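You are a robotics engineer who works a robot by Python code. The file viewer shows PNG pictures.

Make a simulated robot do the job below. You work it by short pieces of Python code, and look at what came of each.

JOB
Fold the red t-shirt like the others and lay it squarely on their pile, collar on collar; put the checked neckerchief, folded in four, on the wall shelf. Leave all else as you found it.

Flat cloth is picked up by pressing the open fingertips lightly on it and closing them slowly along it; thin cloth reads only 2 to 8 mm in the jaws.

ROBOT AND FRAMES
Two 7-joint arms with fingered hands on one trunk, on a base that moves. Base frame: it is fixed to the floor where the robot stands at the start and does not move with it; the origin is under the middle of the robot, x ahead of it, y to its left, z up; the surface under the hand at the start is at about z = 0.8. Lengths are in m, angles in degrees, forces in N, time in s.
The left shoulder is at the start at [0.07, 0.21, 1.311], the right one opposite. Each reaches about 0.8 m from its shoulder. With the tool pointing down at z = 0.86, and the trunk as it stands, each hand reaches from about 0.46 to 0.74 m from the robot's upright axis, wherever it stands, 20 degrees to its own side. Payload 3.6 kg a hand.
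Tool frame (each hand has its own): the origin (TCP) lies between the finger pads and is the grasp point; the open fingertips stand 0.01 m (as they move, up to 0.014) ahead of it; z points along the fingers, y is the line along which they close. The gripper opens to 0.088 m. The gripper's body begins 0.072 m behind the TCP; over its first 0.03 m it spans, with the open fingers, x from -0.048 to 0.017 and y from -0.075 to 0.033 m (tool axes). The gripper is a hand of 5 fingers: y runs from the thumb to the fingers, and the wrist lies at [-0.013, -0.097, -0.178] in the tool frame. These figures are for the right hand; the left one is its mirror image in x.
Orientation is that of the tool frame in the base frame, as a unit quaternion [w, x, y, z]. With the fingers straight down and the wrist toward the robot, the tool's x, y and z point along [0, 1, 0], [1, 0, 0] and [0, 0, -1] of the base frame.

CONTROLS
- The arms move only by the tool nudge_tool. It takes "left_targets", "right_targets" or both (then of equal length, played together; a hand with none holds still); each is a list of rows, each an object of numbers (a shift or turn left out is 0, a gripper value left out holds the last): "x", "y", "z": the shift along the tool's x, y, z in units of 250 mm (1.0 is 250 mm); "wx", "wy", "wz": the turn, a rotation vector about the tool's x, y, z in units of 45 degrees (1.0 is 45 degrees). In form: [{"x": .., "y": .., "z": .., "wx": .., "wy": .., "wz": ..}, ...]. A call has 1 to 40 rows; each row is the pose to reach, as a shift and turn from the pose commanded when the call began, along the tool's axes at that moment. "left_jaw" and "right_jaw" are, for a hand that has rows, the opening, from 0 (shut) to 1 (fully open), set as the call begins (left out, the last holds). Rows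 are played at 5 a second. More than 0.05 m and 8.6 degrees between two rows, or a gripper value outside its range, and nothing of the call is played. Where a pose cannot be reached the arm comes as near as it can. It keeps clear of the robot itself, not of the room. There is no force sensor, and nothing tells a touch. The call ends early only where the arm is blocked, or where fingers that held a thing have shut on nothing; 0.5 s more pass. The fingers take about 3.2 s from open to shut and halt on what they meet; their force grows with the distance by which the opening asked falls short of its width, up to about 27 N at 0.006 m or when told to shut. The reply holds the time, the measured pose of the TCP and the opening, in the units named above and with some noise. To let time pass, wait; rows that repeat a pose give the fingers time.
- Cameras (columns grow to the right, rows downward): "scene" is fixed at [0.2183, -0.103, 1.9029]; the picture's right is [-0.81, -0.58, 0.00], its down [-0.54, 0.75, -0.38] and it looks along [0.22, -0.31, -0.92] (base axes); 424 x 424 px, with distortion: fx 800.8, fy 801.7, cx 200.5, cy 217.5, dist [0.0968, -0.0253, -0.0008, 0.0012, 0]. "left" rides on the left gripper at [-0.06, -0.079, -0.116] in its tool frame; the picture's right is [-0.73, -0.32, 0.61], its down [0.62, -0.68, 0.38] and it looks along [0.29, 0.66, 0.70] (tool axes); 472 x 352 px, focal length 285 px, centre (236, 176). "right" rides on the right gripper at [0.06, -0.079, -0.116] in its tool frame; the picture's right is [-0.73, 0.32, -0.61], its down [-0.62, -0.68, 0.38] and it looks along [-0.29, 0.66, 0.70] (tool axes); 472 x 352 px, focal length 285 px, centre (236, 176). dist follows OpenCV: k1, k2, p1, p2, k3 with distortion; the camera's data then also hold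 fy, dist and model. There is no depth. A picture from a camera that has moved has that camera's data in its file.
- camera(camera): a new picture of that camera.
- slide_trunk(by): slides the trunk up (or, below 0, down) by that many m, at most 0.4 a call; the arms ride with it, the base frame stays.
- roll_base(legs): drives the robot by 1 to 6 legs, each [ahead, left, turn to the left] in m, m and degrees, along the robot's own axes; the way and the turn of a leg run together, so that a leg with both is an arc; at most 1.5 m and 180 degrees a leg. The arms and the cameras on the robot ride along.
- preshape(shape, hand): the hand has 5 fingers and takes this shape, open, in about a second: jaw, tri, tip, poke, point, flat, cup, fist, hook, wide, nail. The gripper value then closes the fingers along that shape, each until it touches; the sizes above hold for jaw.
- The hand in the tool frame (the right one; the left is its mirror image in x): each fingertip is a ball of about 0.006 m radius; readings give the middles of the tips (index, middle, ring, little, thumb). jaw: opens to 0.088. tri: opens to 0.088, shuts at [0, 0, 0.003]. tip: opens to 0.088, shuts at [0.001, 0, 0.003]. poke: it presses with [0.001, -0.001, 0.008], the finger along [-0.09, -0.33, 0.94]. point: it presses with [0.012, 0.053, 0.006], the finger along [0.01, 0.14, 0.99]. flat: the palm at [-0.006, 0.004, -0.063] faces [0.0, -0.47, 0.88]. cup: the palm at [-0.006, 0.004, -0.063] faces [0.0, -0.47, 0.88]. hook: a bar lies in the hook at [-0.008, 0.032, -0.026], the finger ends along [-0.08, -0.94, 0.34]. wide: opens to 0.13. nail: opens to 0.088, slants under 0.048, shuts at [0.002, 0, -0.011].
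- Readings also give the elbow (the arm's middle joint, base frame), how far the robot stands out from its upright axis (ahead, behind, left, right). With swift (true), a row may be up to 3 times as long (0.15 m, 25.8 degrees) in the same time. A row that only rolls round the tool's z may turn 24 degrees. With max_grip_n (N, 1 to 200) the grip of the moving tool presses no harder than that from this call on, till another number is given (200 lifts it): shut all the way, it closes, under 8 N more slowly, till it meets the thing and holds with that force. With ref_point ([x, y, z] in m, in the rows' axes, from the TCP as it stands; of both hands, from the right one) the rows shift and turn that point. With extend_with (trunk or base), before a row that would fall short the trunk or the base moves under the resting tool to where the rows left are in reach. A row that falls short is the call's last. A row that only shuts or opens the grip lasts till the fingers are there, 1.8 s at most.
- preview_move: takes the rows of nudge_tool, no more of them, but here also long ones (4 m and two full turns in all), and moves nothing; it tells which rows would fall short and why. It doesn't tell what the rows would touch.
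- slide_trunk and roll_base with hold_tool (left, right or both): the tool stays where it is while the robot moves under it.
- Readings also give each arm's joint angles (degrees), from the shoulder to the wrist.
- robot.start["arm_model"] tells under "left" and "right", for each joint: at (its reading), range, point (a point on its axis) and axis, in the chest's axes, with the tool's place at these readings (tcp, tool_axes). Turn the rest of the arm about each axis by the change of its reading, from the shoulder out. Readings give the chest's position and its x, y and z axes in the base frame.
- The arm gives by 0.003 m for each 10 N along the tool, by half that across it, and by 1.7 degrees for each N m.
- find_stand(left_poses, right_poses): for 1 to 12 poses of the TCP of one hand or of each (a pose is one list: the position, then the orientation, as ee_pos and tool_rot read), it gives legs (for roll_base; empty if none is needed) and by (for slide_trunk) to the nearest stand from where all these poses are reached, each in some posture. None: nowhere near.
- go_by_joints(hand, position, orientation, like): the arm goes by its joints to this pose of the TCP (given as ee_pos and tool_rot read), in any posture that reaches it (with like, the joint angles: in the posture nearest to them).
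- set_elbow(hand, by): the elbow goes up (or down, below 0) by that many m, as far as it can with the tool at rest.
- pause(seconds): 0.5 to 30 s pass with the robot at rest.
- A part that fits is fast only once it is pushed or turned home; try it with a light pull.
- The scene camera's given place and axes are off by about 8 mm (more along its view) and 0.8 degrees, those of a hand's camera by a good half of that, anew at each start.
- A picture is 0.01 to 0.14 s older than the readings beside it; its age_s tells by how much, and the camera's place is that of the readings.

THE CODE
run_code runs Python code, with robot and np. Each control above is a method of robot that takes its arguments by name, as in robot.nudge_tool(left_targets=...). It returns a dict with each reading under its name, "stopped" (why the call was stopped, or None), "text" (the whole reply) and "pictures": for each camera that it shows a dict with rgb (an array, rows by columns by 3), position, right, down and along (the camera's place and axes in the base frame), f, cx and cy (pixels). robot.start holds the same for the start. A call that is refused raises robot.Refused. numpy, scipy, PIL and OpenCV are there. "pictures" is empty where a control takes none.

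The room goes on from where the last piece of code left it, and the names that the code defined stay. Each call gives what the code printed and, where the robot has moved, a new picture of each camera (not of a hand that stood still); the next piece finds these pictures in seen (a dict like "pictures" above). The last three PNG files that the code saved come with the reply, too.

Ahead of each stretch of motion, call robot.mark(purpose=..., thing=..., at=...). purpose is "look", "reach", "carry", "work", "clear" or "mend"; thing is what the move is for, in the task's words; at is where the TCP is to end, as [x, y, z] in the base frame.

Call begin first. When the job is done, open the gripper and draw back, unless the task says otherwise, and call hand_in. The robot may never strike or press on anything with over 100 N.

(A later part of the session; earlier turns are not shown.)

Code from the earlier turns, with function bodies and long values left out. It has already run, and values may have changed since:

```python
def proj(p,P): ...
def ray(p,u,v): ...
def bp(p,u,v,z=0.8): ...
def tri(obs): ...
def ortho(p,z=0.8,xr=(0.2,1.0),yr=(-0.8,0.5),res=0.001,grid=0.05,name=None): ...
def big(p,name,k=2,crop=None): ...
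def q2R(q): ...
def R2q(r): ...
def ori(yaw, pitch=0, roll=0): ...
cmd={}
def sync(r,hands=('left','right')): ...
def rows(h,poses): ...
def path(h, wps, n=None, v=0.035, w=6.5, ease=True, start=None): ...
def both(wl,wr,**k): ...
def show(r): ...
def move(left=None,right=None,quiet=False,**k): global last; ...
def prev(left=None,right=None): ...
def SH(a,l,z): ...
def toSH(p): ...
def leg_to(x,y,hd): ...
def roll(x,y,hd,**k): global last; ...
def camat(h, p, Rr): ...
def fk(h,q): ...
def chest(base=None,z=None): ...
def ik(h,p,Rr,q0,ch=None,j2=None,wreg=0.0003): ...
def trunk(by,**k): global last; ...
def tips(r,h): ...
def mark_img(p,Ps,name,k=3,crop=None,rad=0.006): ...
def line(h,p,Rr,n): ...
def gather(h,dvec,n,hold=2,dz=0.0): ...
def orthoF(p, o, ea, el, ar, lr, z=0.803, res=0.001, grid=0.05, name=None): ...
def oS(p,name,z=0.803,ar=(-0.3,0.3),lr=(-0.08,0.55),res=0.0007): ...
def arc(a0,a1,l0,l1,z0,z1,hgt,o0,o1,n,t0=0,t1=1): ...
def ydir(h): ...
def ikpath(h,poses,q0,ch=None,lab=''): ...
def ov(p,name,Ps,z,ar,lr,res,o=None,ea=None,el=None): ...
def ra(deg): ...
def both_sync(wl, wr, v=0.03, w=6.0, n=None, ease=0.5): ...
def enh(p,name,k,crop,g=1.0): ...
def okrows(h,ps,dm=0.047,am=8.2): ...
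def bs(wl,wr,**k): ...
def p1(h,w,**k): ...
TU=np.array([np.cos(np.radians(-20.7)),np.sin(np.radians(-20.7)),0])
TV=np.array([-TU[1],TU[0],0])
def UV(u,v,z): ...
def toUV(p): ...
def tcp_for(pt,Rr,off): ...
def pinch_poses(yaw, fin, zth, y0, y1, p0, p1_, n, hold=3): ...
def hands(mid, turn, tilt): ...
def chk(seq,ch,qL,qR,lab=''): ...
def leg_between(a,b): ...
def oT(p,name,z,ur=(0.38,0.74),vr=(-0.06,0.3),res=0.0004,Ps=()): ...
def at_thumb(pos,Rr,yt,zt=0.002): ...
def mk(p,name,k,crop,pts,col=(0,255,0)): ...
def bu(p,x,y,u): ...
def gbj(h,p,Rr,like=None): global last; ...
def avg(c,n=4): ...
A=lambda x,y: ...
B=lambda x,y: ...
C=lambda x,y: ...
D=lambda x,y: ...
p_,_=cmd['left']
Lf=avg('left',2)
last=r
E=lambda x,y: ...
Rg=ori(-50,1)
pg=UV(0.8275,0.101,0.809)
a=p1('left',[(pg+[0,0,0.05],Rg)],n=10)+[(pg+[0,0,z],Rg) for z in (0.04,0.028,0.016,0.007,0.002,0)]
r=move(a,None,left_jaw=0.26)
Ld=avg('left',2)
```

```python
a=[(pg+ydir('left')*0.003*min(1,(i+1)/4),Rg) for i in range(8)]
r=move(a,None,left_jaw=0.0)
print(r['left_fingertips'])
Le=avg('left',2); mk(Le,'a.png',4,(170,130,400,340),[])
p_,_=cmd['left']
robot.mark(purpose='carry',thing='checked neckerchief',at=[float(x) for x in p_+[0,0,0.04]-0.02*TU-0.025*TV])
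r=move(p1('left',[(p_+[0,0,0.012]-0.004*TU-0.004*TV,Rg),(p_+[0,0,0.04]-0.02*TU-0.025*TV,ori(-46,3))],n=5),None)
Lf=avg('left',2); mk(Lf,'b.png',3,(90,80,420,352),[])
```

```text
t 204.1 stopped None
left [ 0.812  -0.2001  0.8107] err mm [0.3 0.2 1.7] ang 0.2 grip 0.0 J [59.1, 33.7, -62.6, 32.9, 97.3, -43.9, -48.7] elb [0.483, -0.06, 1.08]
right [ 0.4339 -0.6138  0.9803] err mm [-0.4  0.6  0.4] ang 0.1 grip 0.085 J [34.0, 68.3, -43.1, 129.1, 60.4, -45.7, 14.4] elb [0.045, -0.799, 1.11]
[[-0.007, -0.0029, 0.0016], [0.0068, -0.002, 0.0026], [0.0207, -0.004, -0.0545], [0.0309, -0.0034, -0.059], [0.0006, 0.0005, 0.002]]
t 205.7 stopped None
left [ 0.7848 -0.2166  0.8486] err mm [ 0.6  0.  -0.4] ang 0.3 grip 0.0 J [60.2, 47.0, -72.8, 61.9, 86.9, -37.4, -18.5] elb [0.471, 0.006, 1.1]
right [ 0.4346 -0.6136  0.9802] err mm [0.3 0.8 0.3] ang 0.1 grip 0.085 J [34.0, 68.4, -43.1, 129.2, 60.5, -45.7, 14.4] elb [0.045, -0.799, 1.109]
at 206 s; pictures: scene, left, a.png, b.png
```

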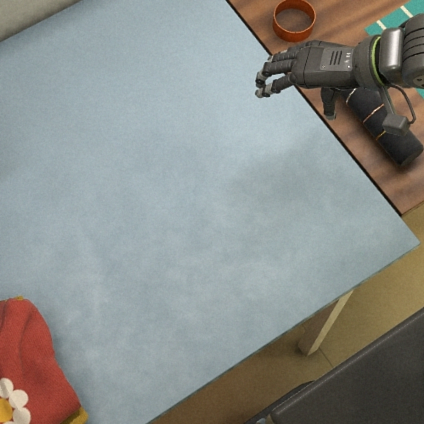

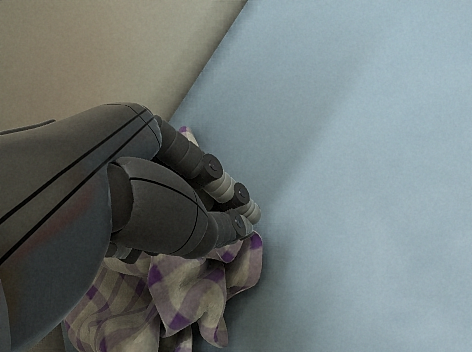

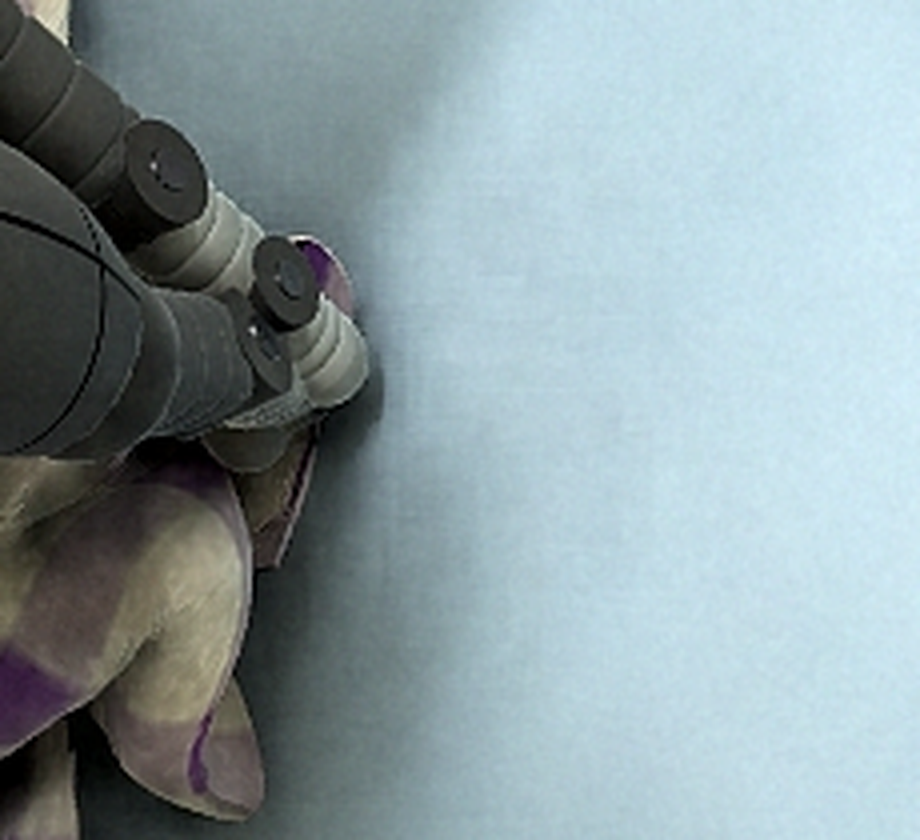

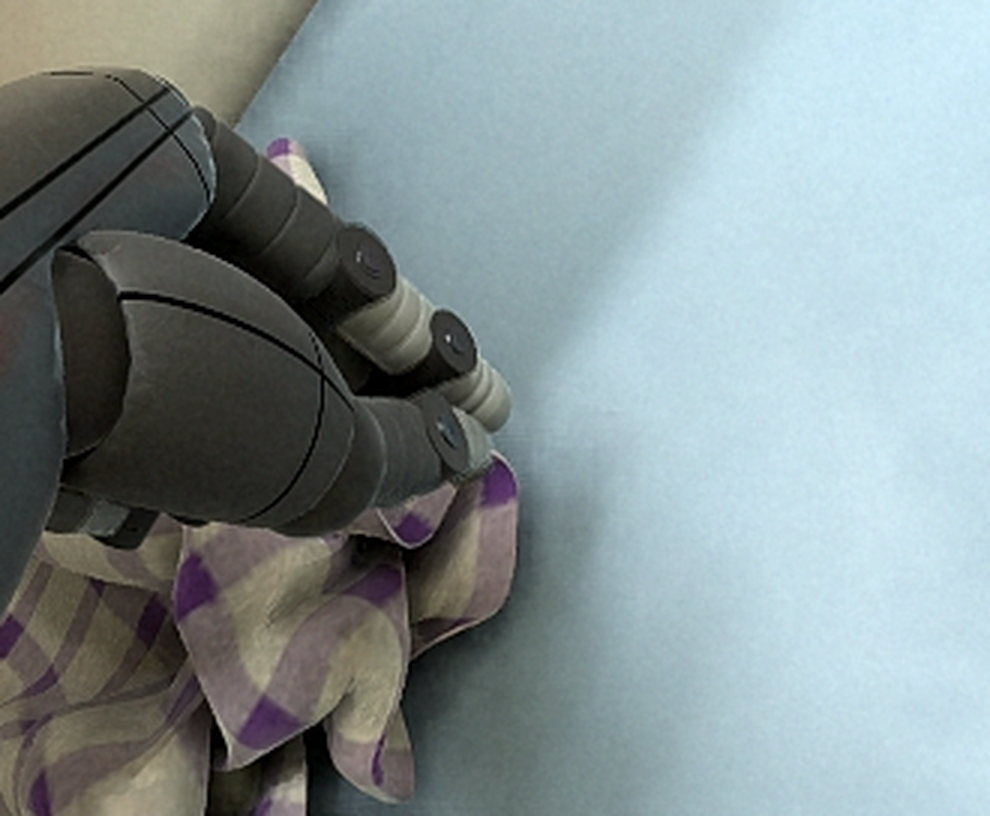

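```python
Lg=avg('left',4); Rg_=avg('right',5)
oT(Lg,'a.png',0.812,(0.76,0.94),(0.02,0.2),0.0002)
enh(Rg_,'b.png',9,(105,0,215,80))
print(last['left_fingertips'])
```

```text
[[-0.0065, 0.0014, 0.0029], [0.0076, -0.0008, 0.0018], [0.0204, -0.0046, -0.0487], [0.0314, -0.0054, -0.0551], [-0.0001, -0.0011, 0.0028]]
at 206 s; pictures: a.png, b.png
```

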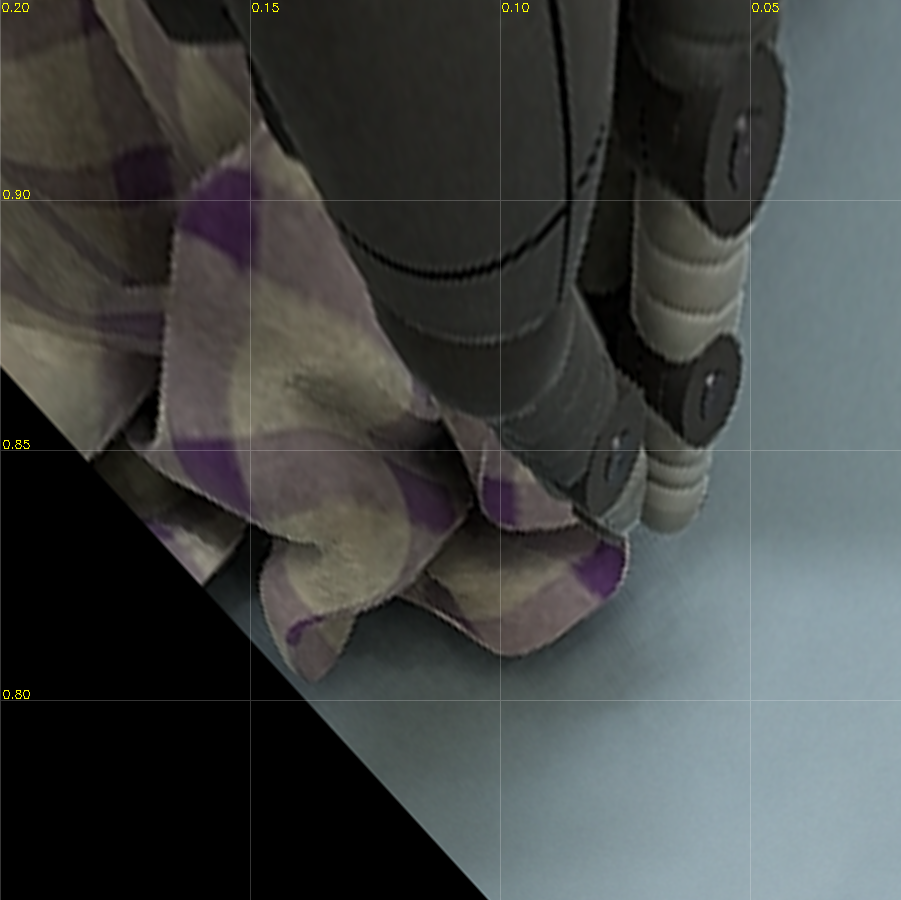

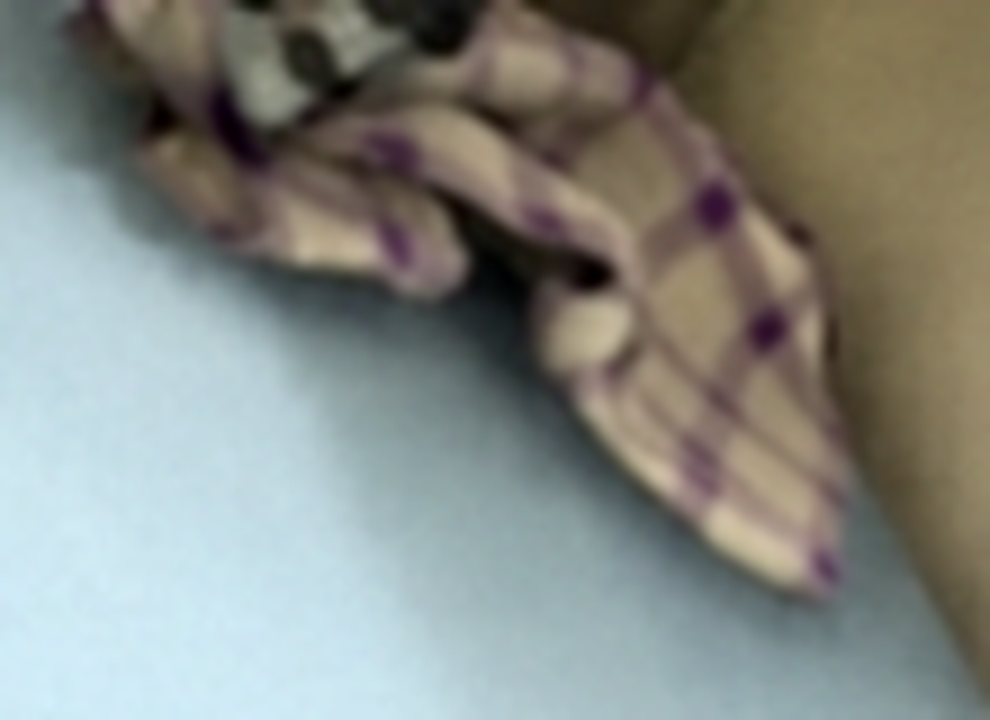

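```python
Rg=ori(24,6)
w=[(UV(0.805,0.068,0.872),Rg)]
a=p1('left',w); t_=prev(a,None); print(len(a),t_[:100])
ikpath('left',a[::3]+a[-1:]+[(UV(0.82,0.087,0.811),Rg)],np.array(last['left_joint angles']))
```

```text
13 every row is in reach
left fingertips at the last pose, as now bent (base frame): [[0.783, -0.227, 0
 left [ 60.  48. -74.  65.  80. -36.  -8.] 0.0 elbow(chest) [ 0.27  0.42 -0.11] u 0.44 v 0.18 z 1.10
 left [ 58.  49. -71.  73.  55. -40.  25.] 0.0 elbow(chest) [ 0.26  0.42 -0.11] u 0.43 v 0.18 z 1.09
 left [ 55.  46. -68.  78.  34. -54.  56.] 0.0 elbow(chest) [ 0.26  0.42 -0.12] u 0.43 v 0.18 z 1.08
 left [ 56.  42. -66.  78.  25. -69.  74.] 0.0 elbow(chest) [ 0.28  0.4  -0.13] u 0.45 v 0.16 z 1.08
 left [ 56.  38. -66.  76.  21. -79.  84.] 0.0 elbow(chest) [ 0.29  0.38 -0.13] u 0.46 v 0.14 z 1.07
 left [ 56.  38. -66.  76.  21. -79.  84.] 0.0 elbow(chest) [ 0.29  0.38 -0.13] u 0.46 v 0.14 z 1.07
 left [ 54.  33. -67.  61.  19. -67.  84.] 0.0 elbow(chest) [ 0.3   0.36 -0.15] u 0.46 v 0.11 z 1.05
at 206 s; pictures: scene
```

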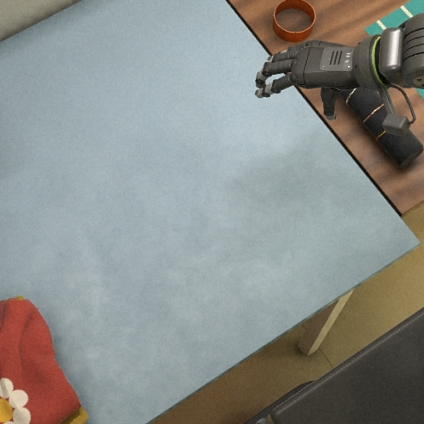

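```python
Rg=ori(18,12)
w=[(UV(0.808,0.066,0.872),Rg)]
a=p1('left',w); t_=prev(a,None); print(len(a),t_[:100]); assert t_.startswith('every')
robot.mark(purpose='mend',thing='checked neckerchief',at=[float(x) for x in w[-1][0]])
r=move(a,None); print(toUV(r['left_elbow']))
Lh=avg('left',4); enh(Lh,'a.png',4,(130,130,400,352)); oT(Lh,'b.png',0.815,(0.76,0.94),(0.02,0.2),0.0002)
```

```text
12 every row is in reach
left fingertips at the last pose, as now bent (base frame): [[0.784, -0.231, 0
t 208.8 stopped None
left [ 0.7794 -0.2242  0.8719] err mm [ 0.2 -0.3 -0.1] ang 0.2 grip 0.0 J [56.1, 40.5, -70.0, 80.2, 16.0, -74.3, 86.2] elb [0.471, -0.023, 1.076]
right [ 0.4343 -0.6138  0.98  ] err mm [0.  0.6 0.1] ang 0.1 grip 0.085 J [33.9, 68.3, -43.1, 129.2, 60.3, -45.6, 14.4] elb [0.044, -0.799, 1.11]
[0.44872406 0.14497144 1.076     ]
at 209 s; pictures: scene, left, a.png, b.png
```

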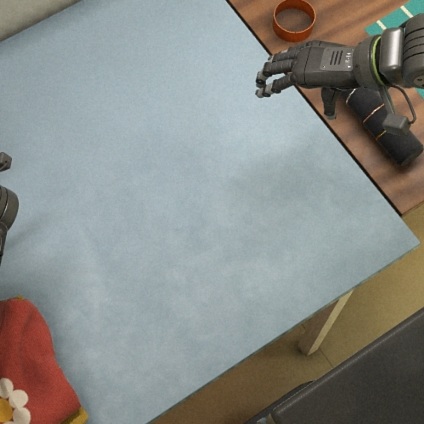

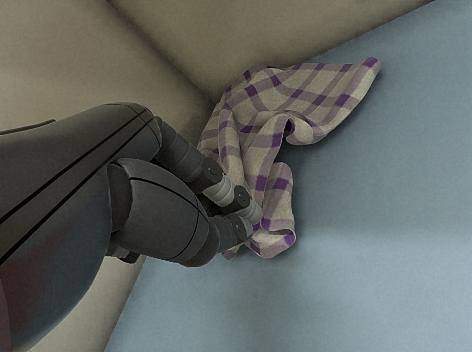

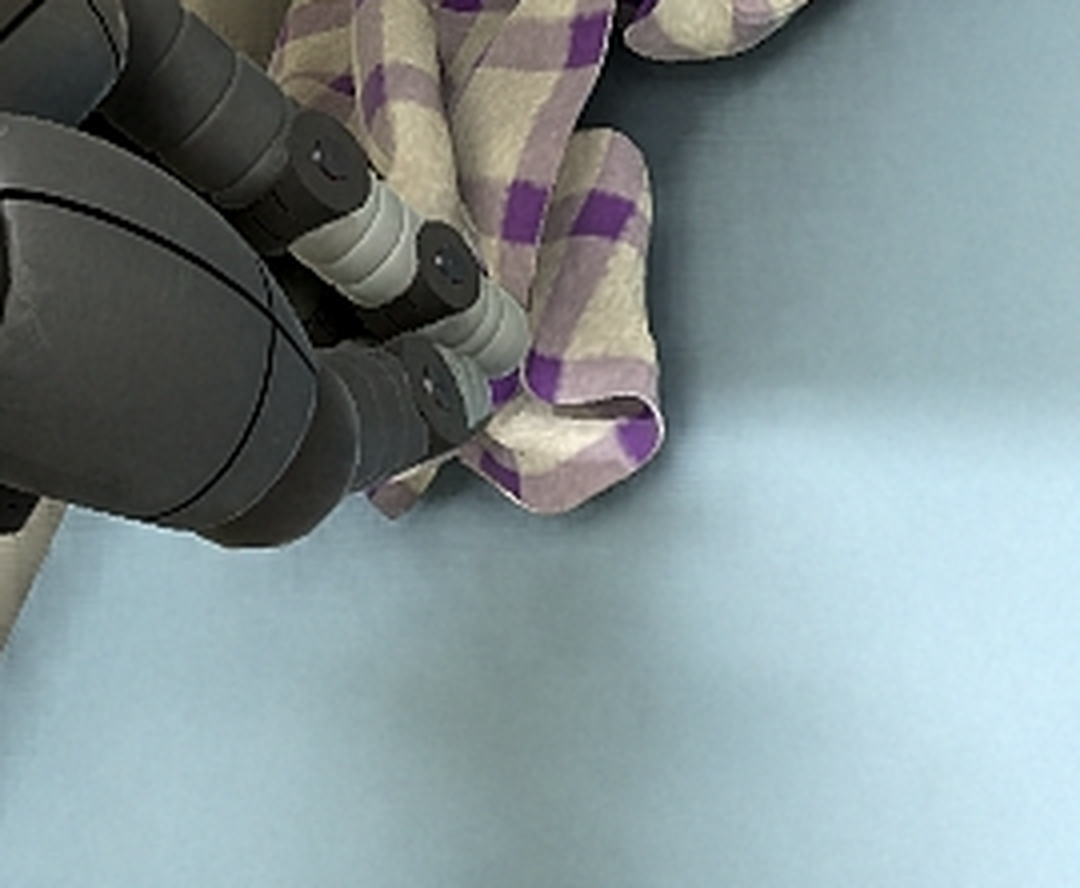

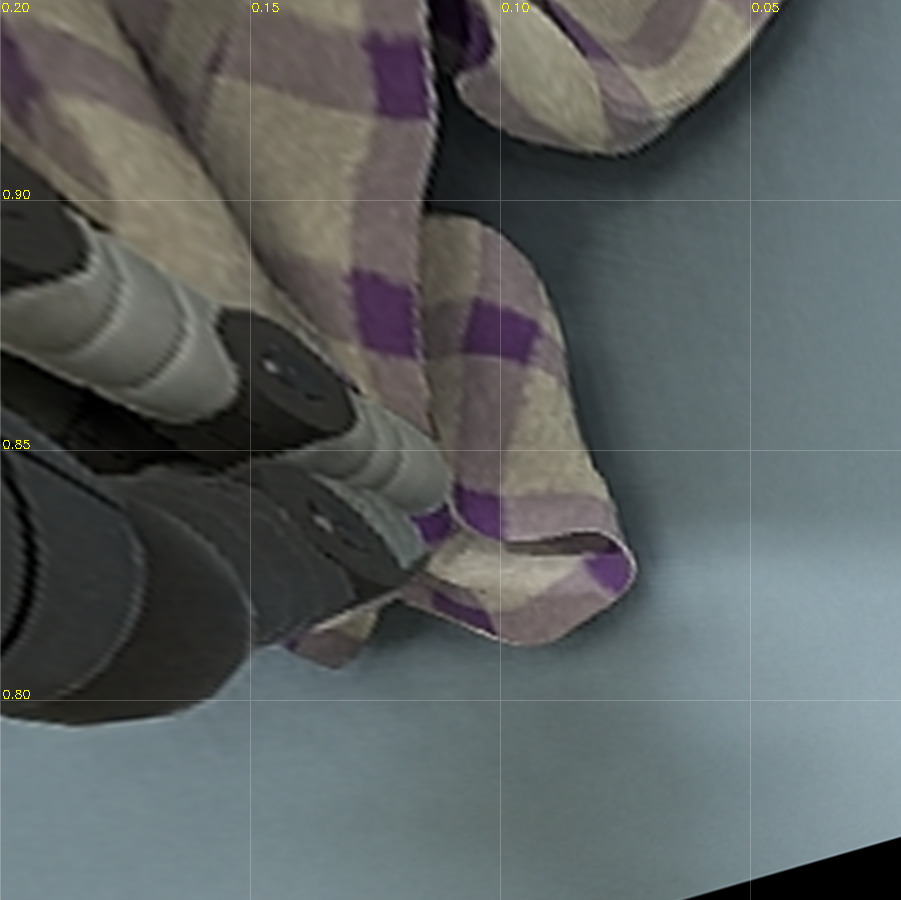

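```python
G=lambda x,y:(Lg,90+x/3-.5,80+y/3-.5)
H=lambda x,y:(Lh,130+x/4-.5,130+y/4-.5)
F=dict(sq2=[G(497,482),H(638,438)],sq3=[G(412,530),H(543,377)],apex=[G(495,615),H(548,513)],lobe=[G(405,798),H(392,518)],sq1edge=[G(462,630),H(517,499)],sq2edge=[G(516,492),H(655,447)])
for k,o in F.items():
    X,e=tri(o); print(k,toUV(X).round(4),np.round(e,4))
enh(Lg,'a.png',10,(200,200,290,320)); enh(Lh,'b.png',10,(210,190,310,270))
```

```text
sq2 [0.8263 0.0792 0.8131] [0.0004 0.0004]
sq3 [0.8343 0.0983 0.8198] [0.0009 0.0009]
apex [0.8141 0.1026 0.8049] [0. 0.]
lobe [0.8085 0.1423 0.8067] [0.0003 0.0003]
sq1edge [0.8156 0.1082 0.8089] [0.0007 0.0007]
sq2edge [0.8266 0.0797 0.8064] [0.0012 0.0012]
at 209 s; pictures: a.png, b.png
```

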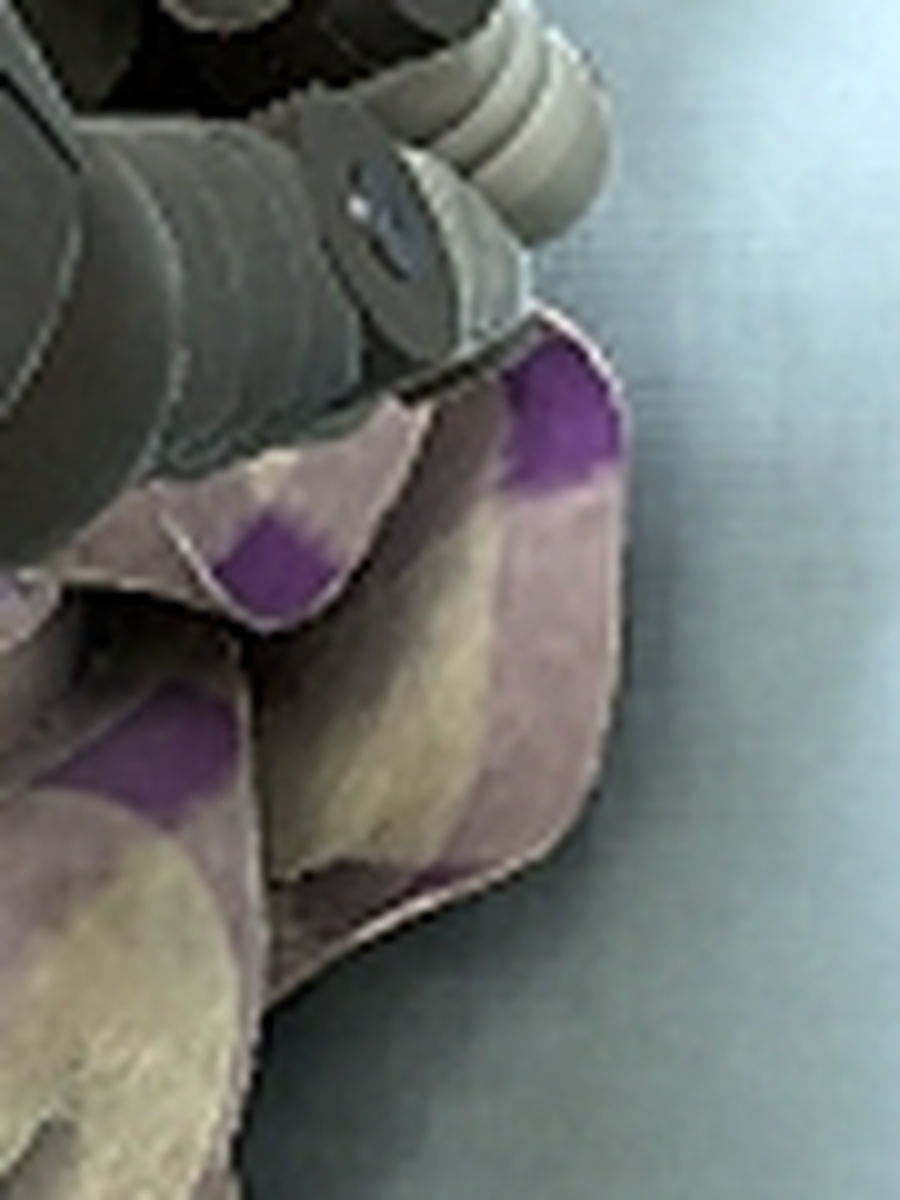

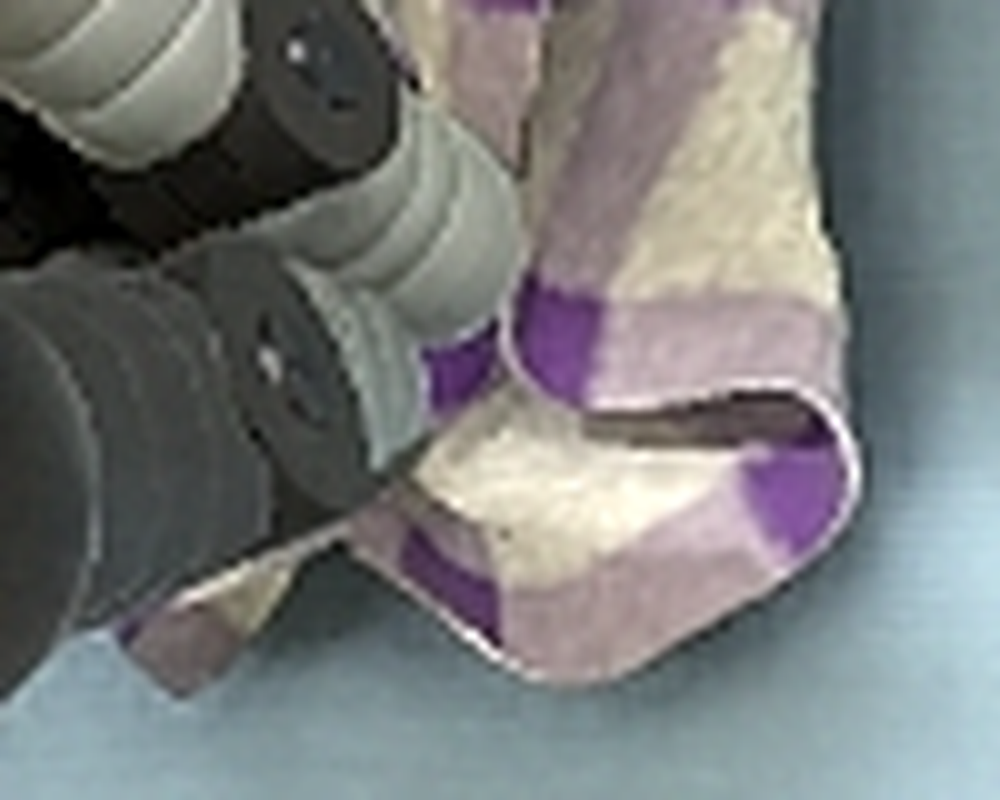

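```python
robot.mark(purpose='mend',thing='checked neckerchief',at=[float(x) for x in UV(0.838,0.089,0.811)])
r=robot.preshape(shape='jaw',hand='left'); last=r
Rg=ori(18,4); pg=UV(0.838,0.089,0.8105)
a=p1('left',[(pg+[0,0,0.05],ori(18,8))],n=8)+[(pg+[0,0,z],ori(18,4+z*80)) for z in (0.04,0.028,0.016,0.007,0.002,0)]
t_=prev(a,None); print(t_[:100]); assert t_.startswith('every')
r=move(a,None,left_jaw=0.42)
print(r['left_fingertips'],[toUV(t).round(3) for t in tips(r,'left')])
Ld=avg('left',2); mk(Ld,'a.png',4,(150,110,400,340),[])
```

```text
every row is in reach
left fingertips at the last pose, as now bent (base frame): [[0.863, -0.205, 0
t 213.0 stopped None
left [ 0.8154 -0.2131  0.8121] err mm [ 0.  -0.1  1.6] ang 0.2 grip 0.0372 J [56.3, 31.5, -67.4, 54.4, 23.9, -59.4, 75.2] elb [0.477, -0.069, 1.064]
right [ 0.4338 -0.6139  0.9803] err mm [-0.5  0.5  0.4] ang 0.1 grip 0.085 J [33.9, 68.3, -43.1, 129.2, 60.3, -45.6, 14.4] elb [0.044, -0.799, 1.11]
[[-0.0045, 0.0236, 0.0029], [0.0092, 0.0248, 0.0036], [0.0236, 0.0254, -0.0005], [0.0367, 0.0277, -0.0106], [0.0003, -0.0246, 0.0034]] [array([0.859, 0.1  , 0.811]), array([0.852, 0.112, 0.81 ]), array([0.843, 0.123, 0.814]), array([0.836, 0.134, 0.825]), array([0.819, 0.074, 0.807])]
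at 213 s; pictures: scene, left, a.png
```

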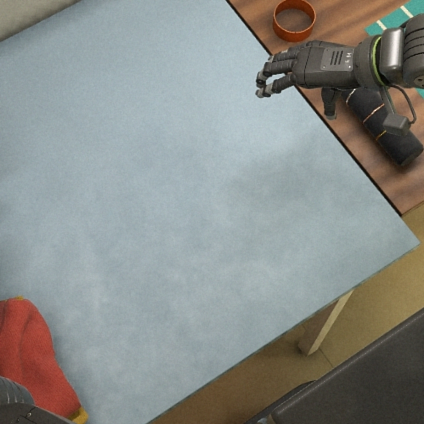

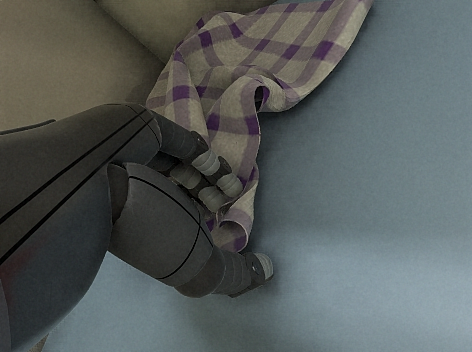

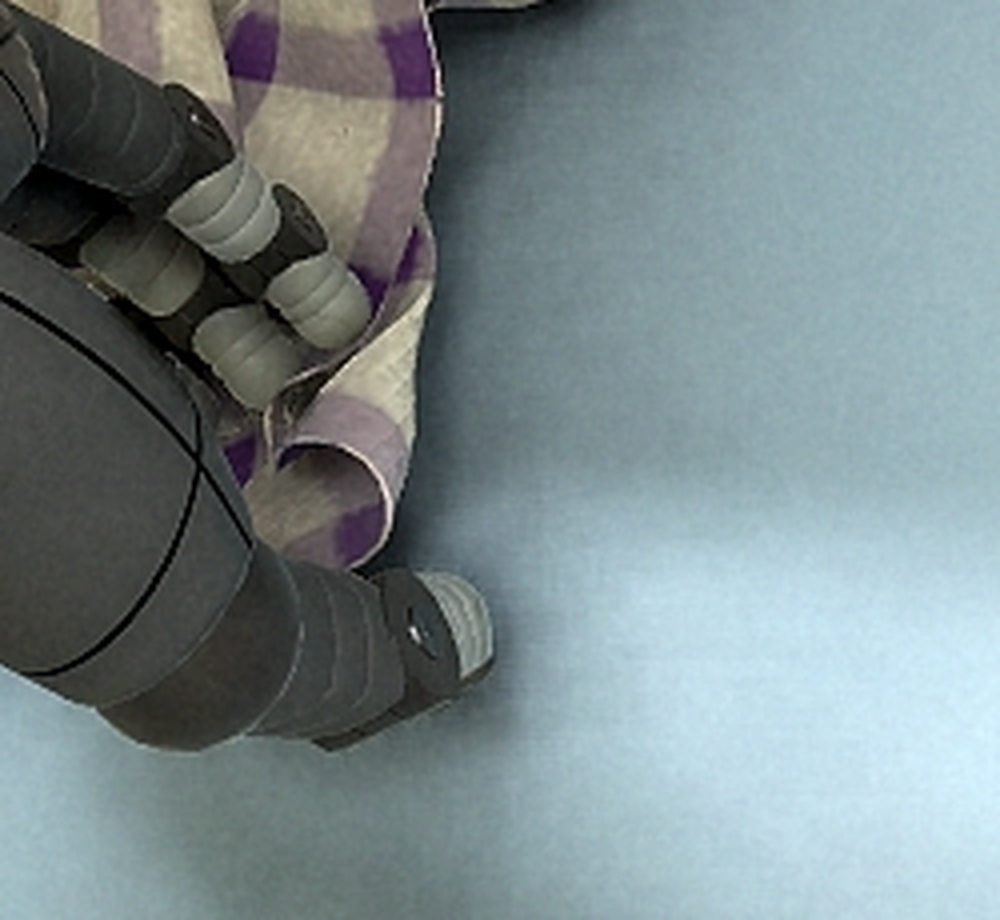

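```python
a=[(pg+ydir('left')*0.004*min(1,(i+1)/6),Rg) for i in range(9)]
r=move(a,None,left_jaw=0.0)
print(r['left_fingertips'])
p_,_=cmd['left']
w=[(p_+[0,0,0.015],Rg),(UV(0.825,0.045,0.875),ori(8,14))]
robot.mark(purpose='carry',thing='checked neckerchief',at=[float(x) for x in w[-1][0]])
r=move(p1('left',w,v=0.02),None)
Lf=avg('left',2); mk(Lf,'b.png',2.5,(0,0,472,352),[])
```

```text
t 217.0 stopped None
left [ 0.819  -0.2121  0.8122] err mm [-0.2 -0.4  1.7] ang 0.3 grip 0.0 J [56.6, 31.0, -67.3, 52.8, 24.2, -58.5, 74.5] elb [0.478, -0.072, 1.065]
right [ 0.4339 -0.6141  0.9802] err mm [-0.4  0.3  0.3] ang 0.1 grip 0.085 J [33.9, 68.3, -43.1, 129.1, 60.3, -45.6, 14.4] elb [0.045, -0.799, 1.11]
[[-0.0049, 0.0038, 0.0038], [0.0082, 0.0037, 0.0033], [0.0235, -0.0026, -0.0003], [0.0351, 0.001, -0.0095], [-0.0016, -0.006, 0.004]]
t 218.7 stopped None
left [ 0.7875 -0.2497  0.8755] err mm [-0.1 -0.2  0.5] ang 0.2 grip 0.0 J [56.4, 39.9, -70.4, 79.7, 15.1, -66.6, 80.3] elb [0.472, -0.026, 1.076]
right [ 0.4344 -0.6138  0.9802] err mm [0.1 0.6 0.3] ang 0.1 grip 0.085 J [33.9, 68.3, -43.1, 129.2, 60.3, -45.6, 14.4] elb [0.044, -0.799, 1.11]
at 219 s; pictures: scene, left, b.png
```

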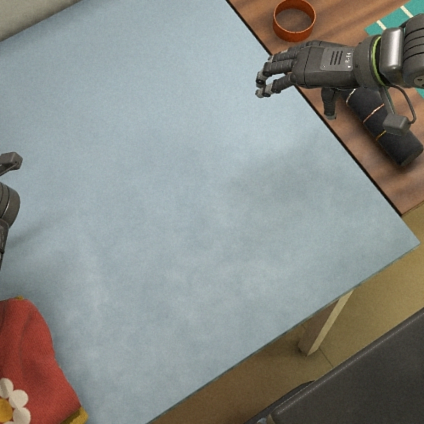

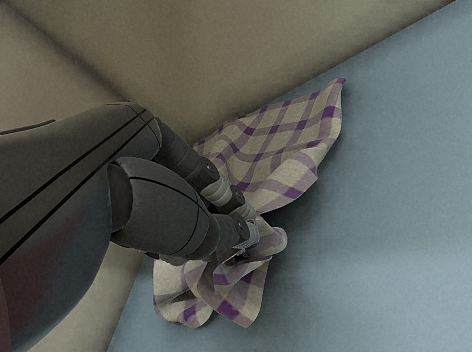

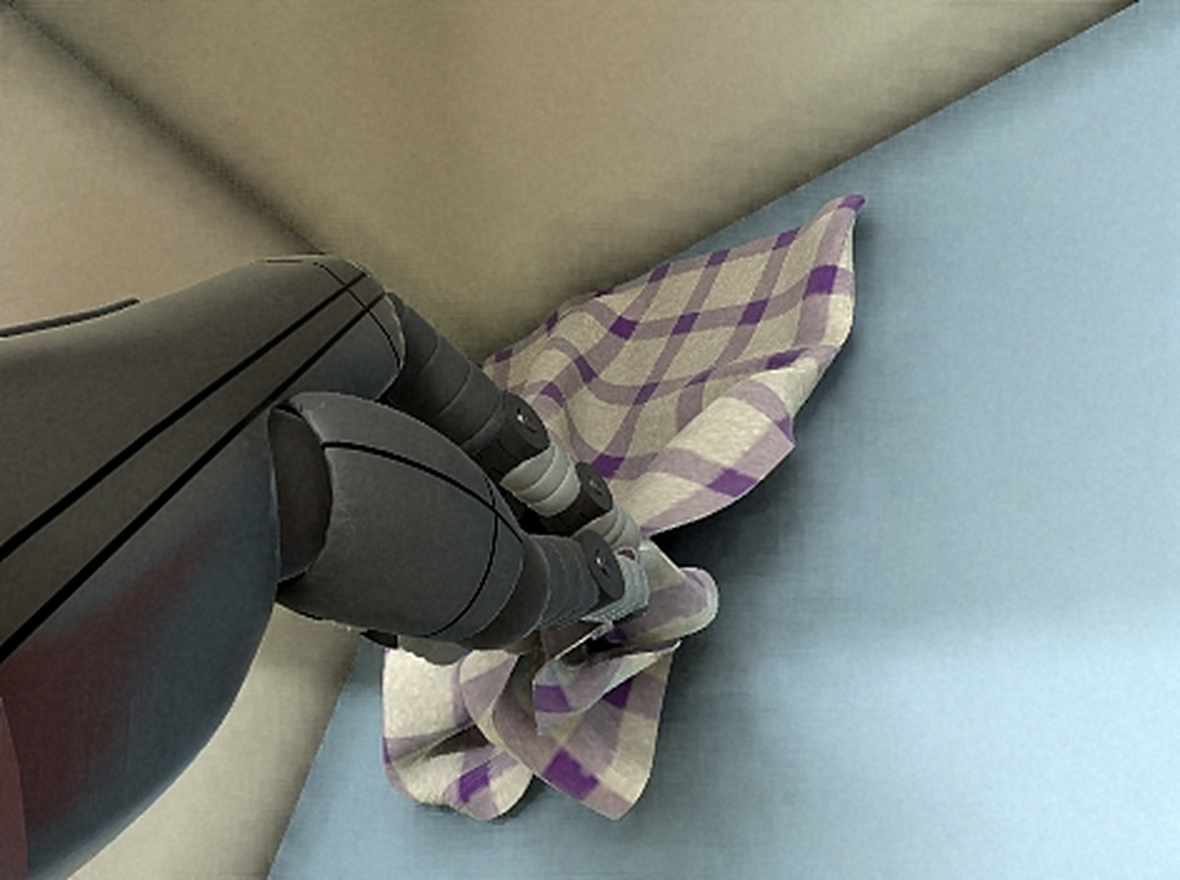

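```python
w=[(UV(0.81,-0.08,0.93),ori(-18,14)),(UV(0.77,-0.22,1.0),ori(-52,16)),(UV(0.72,-0.27,1.09),ori(-68,22))]
a=p1('left',w,v=0.03); t_=prev(a,None); print(len(a),t_[:300]); assert t_.startswith('every')
ikpath('left',a[::3]+a[-1:],np.array(last['left_joint angles']))
print('hands apart',np.linalg.norm(a[-1][0]-cmd['right'][0]))
# the right hand draws aside meanwhile, to where its camera will face the hanging cloth
wr=[(UV(0.53,-0.50,0.985),ori(30,35))]
b=p1('right',wr,n=len(a)); t_=prev(a,b); print(t_[:300]); ikpath('right',b[::5]+b[-1:],np.array(last['right_joint angles']))
```

```text
17 every row is in reach
left fingertips at the last pose, as now bent (base frame): [[0.575, -0.513, 1.088], [0.587, -0.509, 1.088], [0.599, -0.496, 1.089], [0.609, -0.491, 1.1], [0.575, -0.502, 1.085]]
 left [ 57.  39. -71.  81.  16. -66.  79.] 0.0 elbow(chest) [ 0.29  0.39 -0.13] u 0.45 v 0.15 z 1.08
 left [ 59.  39. -72.  87.  18. -65.  72.] 0.0 elbow(chest) [ 0.29  0.38 -0.12] u 0.46 v 0.14 z 1.08
 left [ 63.  37. -73.  93.  25. -61.  62.] 0.0 elbow(chest) [ 0.3   0.38 -0.11] u 0.47 v 0.14 z 1.10
 left [ 68.  34. -75.  96.  36. -54.  48.] 0.0 elbow(chest) [ 0.32  0.36 -0.09] u 0.49 v 0.12 z 1.11
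 left [ 72.  32. -75. 100.  47. -51.  37.] 0.0 elbow(chest) [ 0.33  0.35 -0.08] u 0.50 v 0.11 z 1.13
 left [ 76.  33. -73. 105.  54. -50.  32.] 0.0 elbow(chest) [ 0.34  0.36 -0.06] u 0.50 v 0.11 z 1.15
 left [ 77.  33. -72. 107.  56. -50.  31.] 0.0 elbow(chest) [ 0.34  0.36 -0.05] u 0.50 v 0.12 z 1.16
hands apart 0.21051003735107648
every row is in reach
left fingertips at the last pose, as now bent (base frame): [[0.575, -0.513, 1.088], [0.587, -0.509, 1.088], [0.599, -0.496, 1.089], [0.609, -0.491, 1.1], [0.575, -0.502, 1.085]]
right fingertips at the last pose, as now bent (base frame): [[0.352, -0.63, 1.01], [0.361, -0.642,
 right [ 33.  70. -43. 129.  62. -42.  13.] 0.0 elbow(chest) [ 0.15 -0.49 -0.09] u 0.32 v -0.73 z 1.12
 right [ 27.  83. -45. 132.  68. -24.   7.] 0.0 elbow(chest) [ 0.11 -0.51 -0.04] u 0.28 v -0.75 z 1.17
 right [ -3. 103. -31. 132.  51.  10.  23.] 0.0 elbow(chest) [ 0.1  -0.51  0.05] u 0.27 v -0.75 z 1.26
 right [  1. 109. -44. 131.  51.  28.  18.] 0.0 elbow(chest) [ 0.09 -0.5   0.08] u 0.26 v -0.75 z 1.29
 right [  1. 109. -46. 130.  51.  30.  17.] 0.0 elbow(chest) [ 0.09 -0.5   0.08] u 0.26 v -0.75 z 1.29
at 219 s; pictures: scene
```

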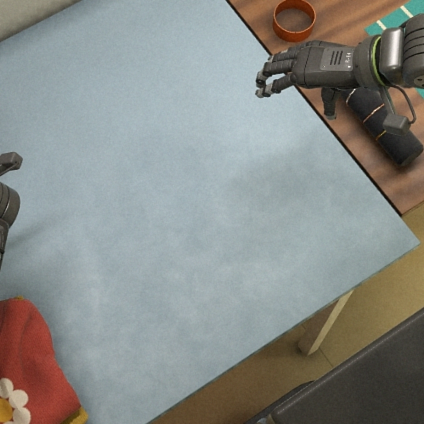

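```python
w=[(UV(0.81,-0.07,0.93),ori(-18,14)),(UV(0.78,-0.18,1.0),ori(-50,16)),(UV(0.73,-0.22,1.10),ori(-66,24))]
a=p1('left',w,v=0.03); t_=prev(a,None); print(len(a),t_[:60]); assert t_.startswith('every')
robot.mark(purpose='carry',thing='checked neckerchief',at=[float(x) for x in w[-1][0]])
r=move(a,None)
P51={c:avg(c,3) for c in ('left','right','scene')}
big(P51['scene'],'a.png',2.5); big(P51['right'],'b.png',2); big(P51['left'],'c.png',2)
```

```text
16 every row is in reach
left fingertips at the last pose, as n
t 222.4 stopped None
left [ 0.605  -0.4642  1.1005] err mm [-0.1 -0.4  0.5] ang 0.2 grip 0.0 J [77.9, 41.9, -71.7, 109.4, 59.3, -45.9, 28.3] elb [0.501, -0.028, 1.164]
right [ 0.4342 -0.614   0.9801] err mm [-0.1  0.4  0.2] ang 0.1 grip 0.085 J [34.0, 68.3, -43.1, 129.2, 60.4, -45.6, 14.4] elb [0.044, -0.799, 1.11]
at 223 s; pictures: scene, left, a.png, b.png, c.png
```

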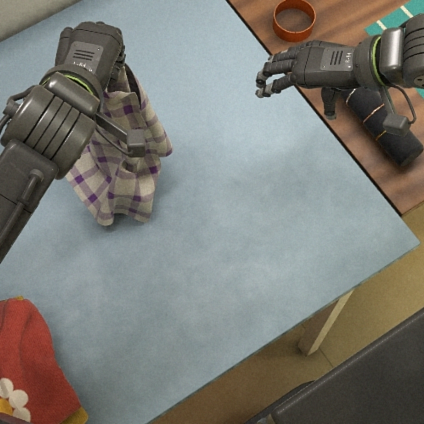

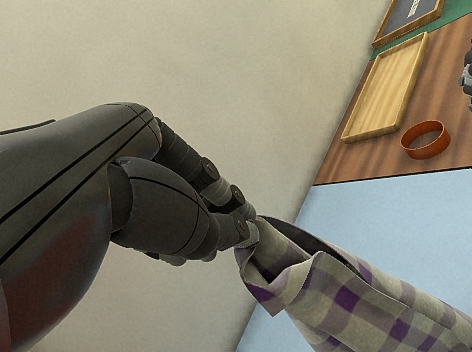

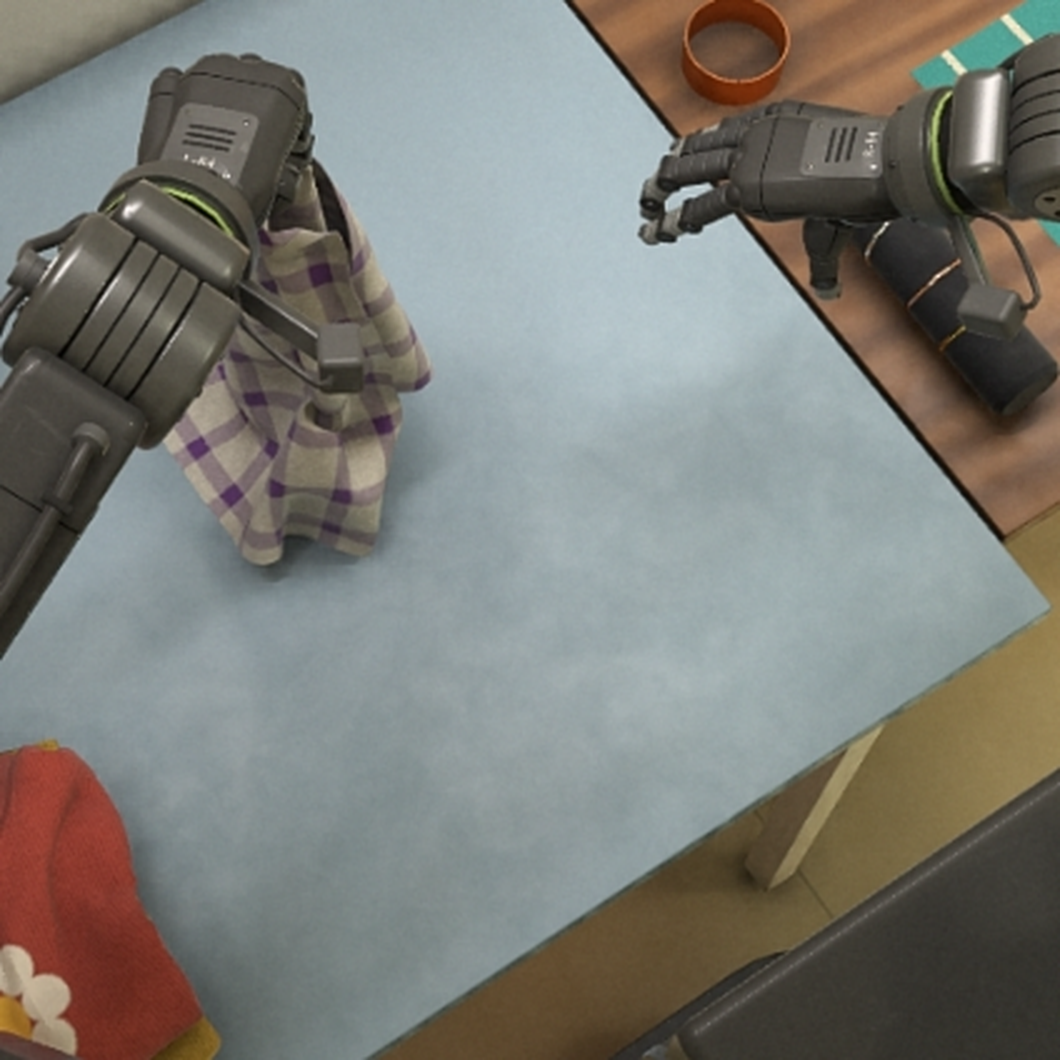

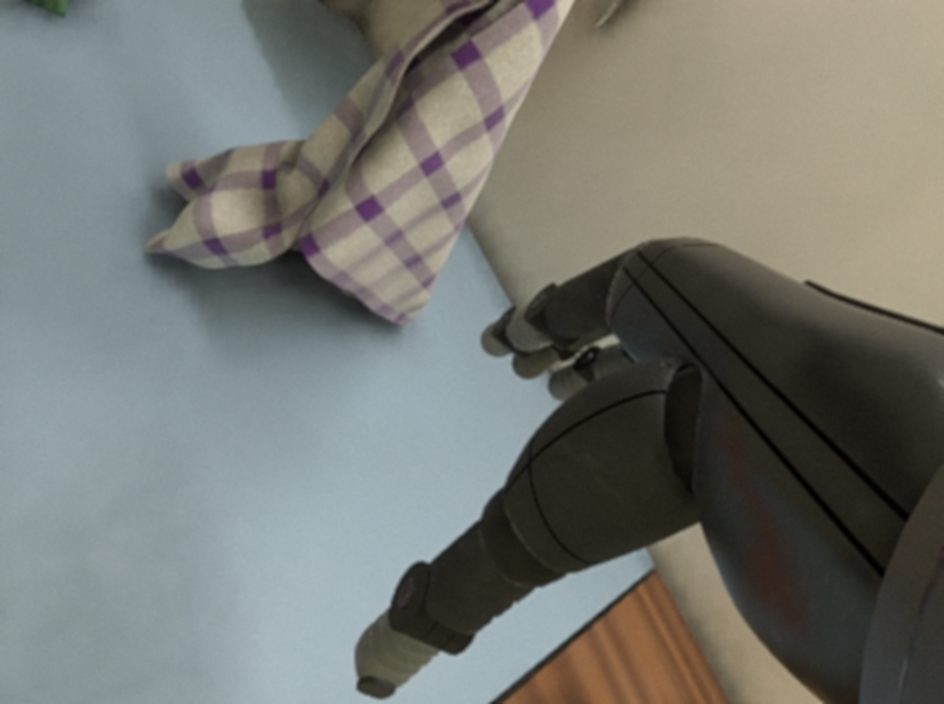

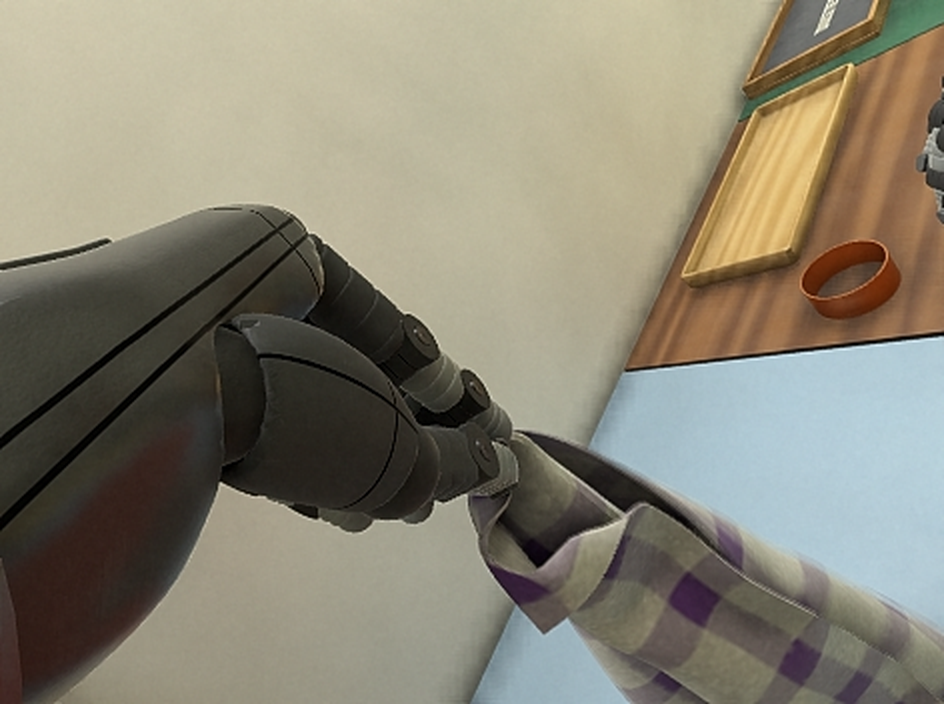

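```python
enh(P51['right'],'a.png',5,(60,0,300,180)); enh(P51['scene'],'b.png',6,(55,55,190,235)); enh(P51['left'],'c.png',4,(215,190,472,352))
X,e=tri([(P51['right'],200,161),(P51['scene'],170,155)]); print(toUV(X),e)
X,e=tri([(P51['right'],72,124),(P51['scene'],148,221)]); print(toUV(X),e)
X,e=tri([(P51['right'],83,85),(P51['scene'],105,225)]); print(toUV(X),e)
```

```text
[ 0.72447894 -0.29060969  0.87133166] [0.028802651408825593, 0.028802651408825333]
[ 0.65674817 -0.20161444  0.80249564] [0.0008047355130292399, 0.000804735513029306]
[ 0.68042188 -0.14365149  0.815131  ] [9.378516396776878e-05, 9.378516396780794e-05]
at 223 s; pictures: a.png, b.png, c.png
```

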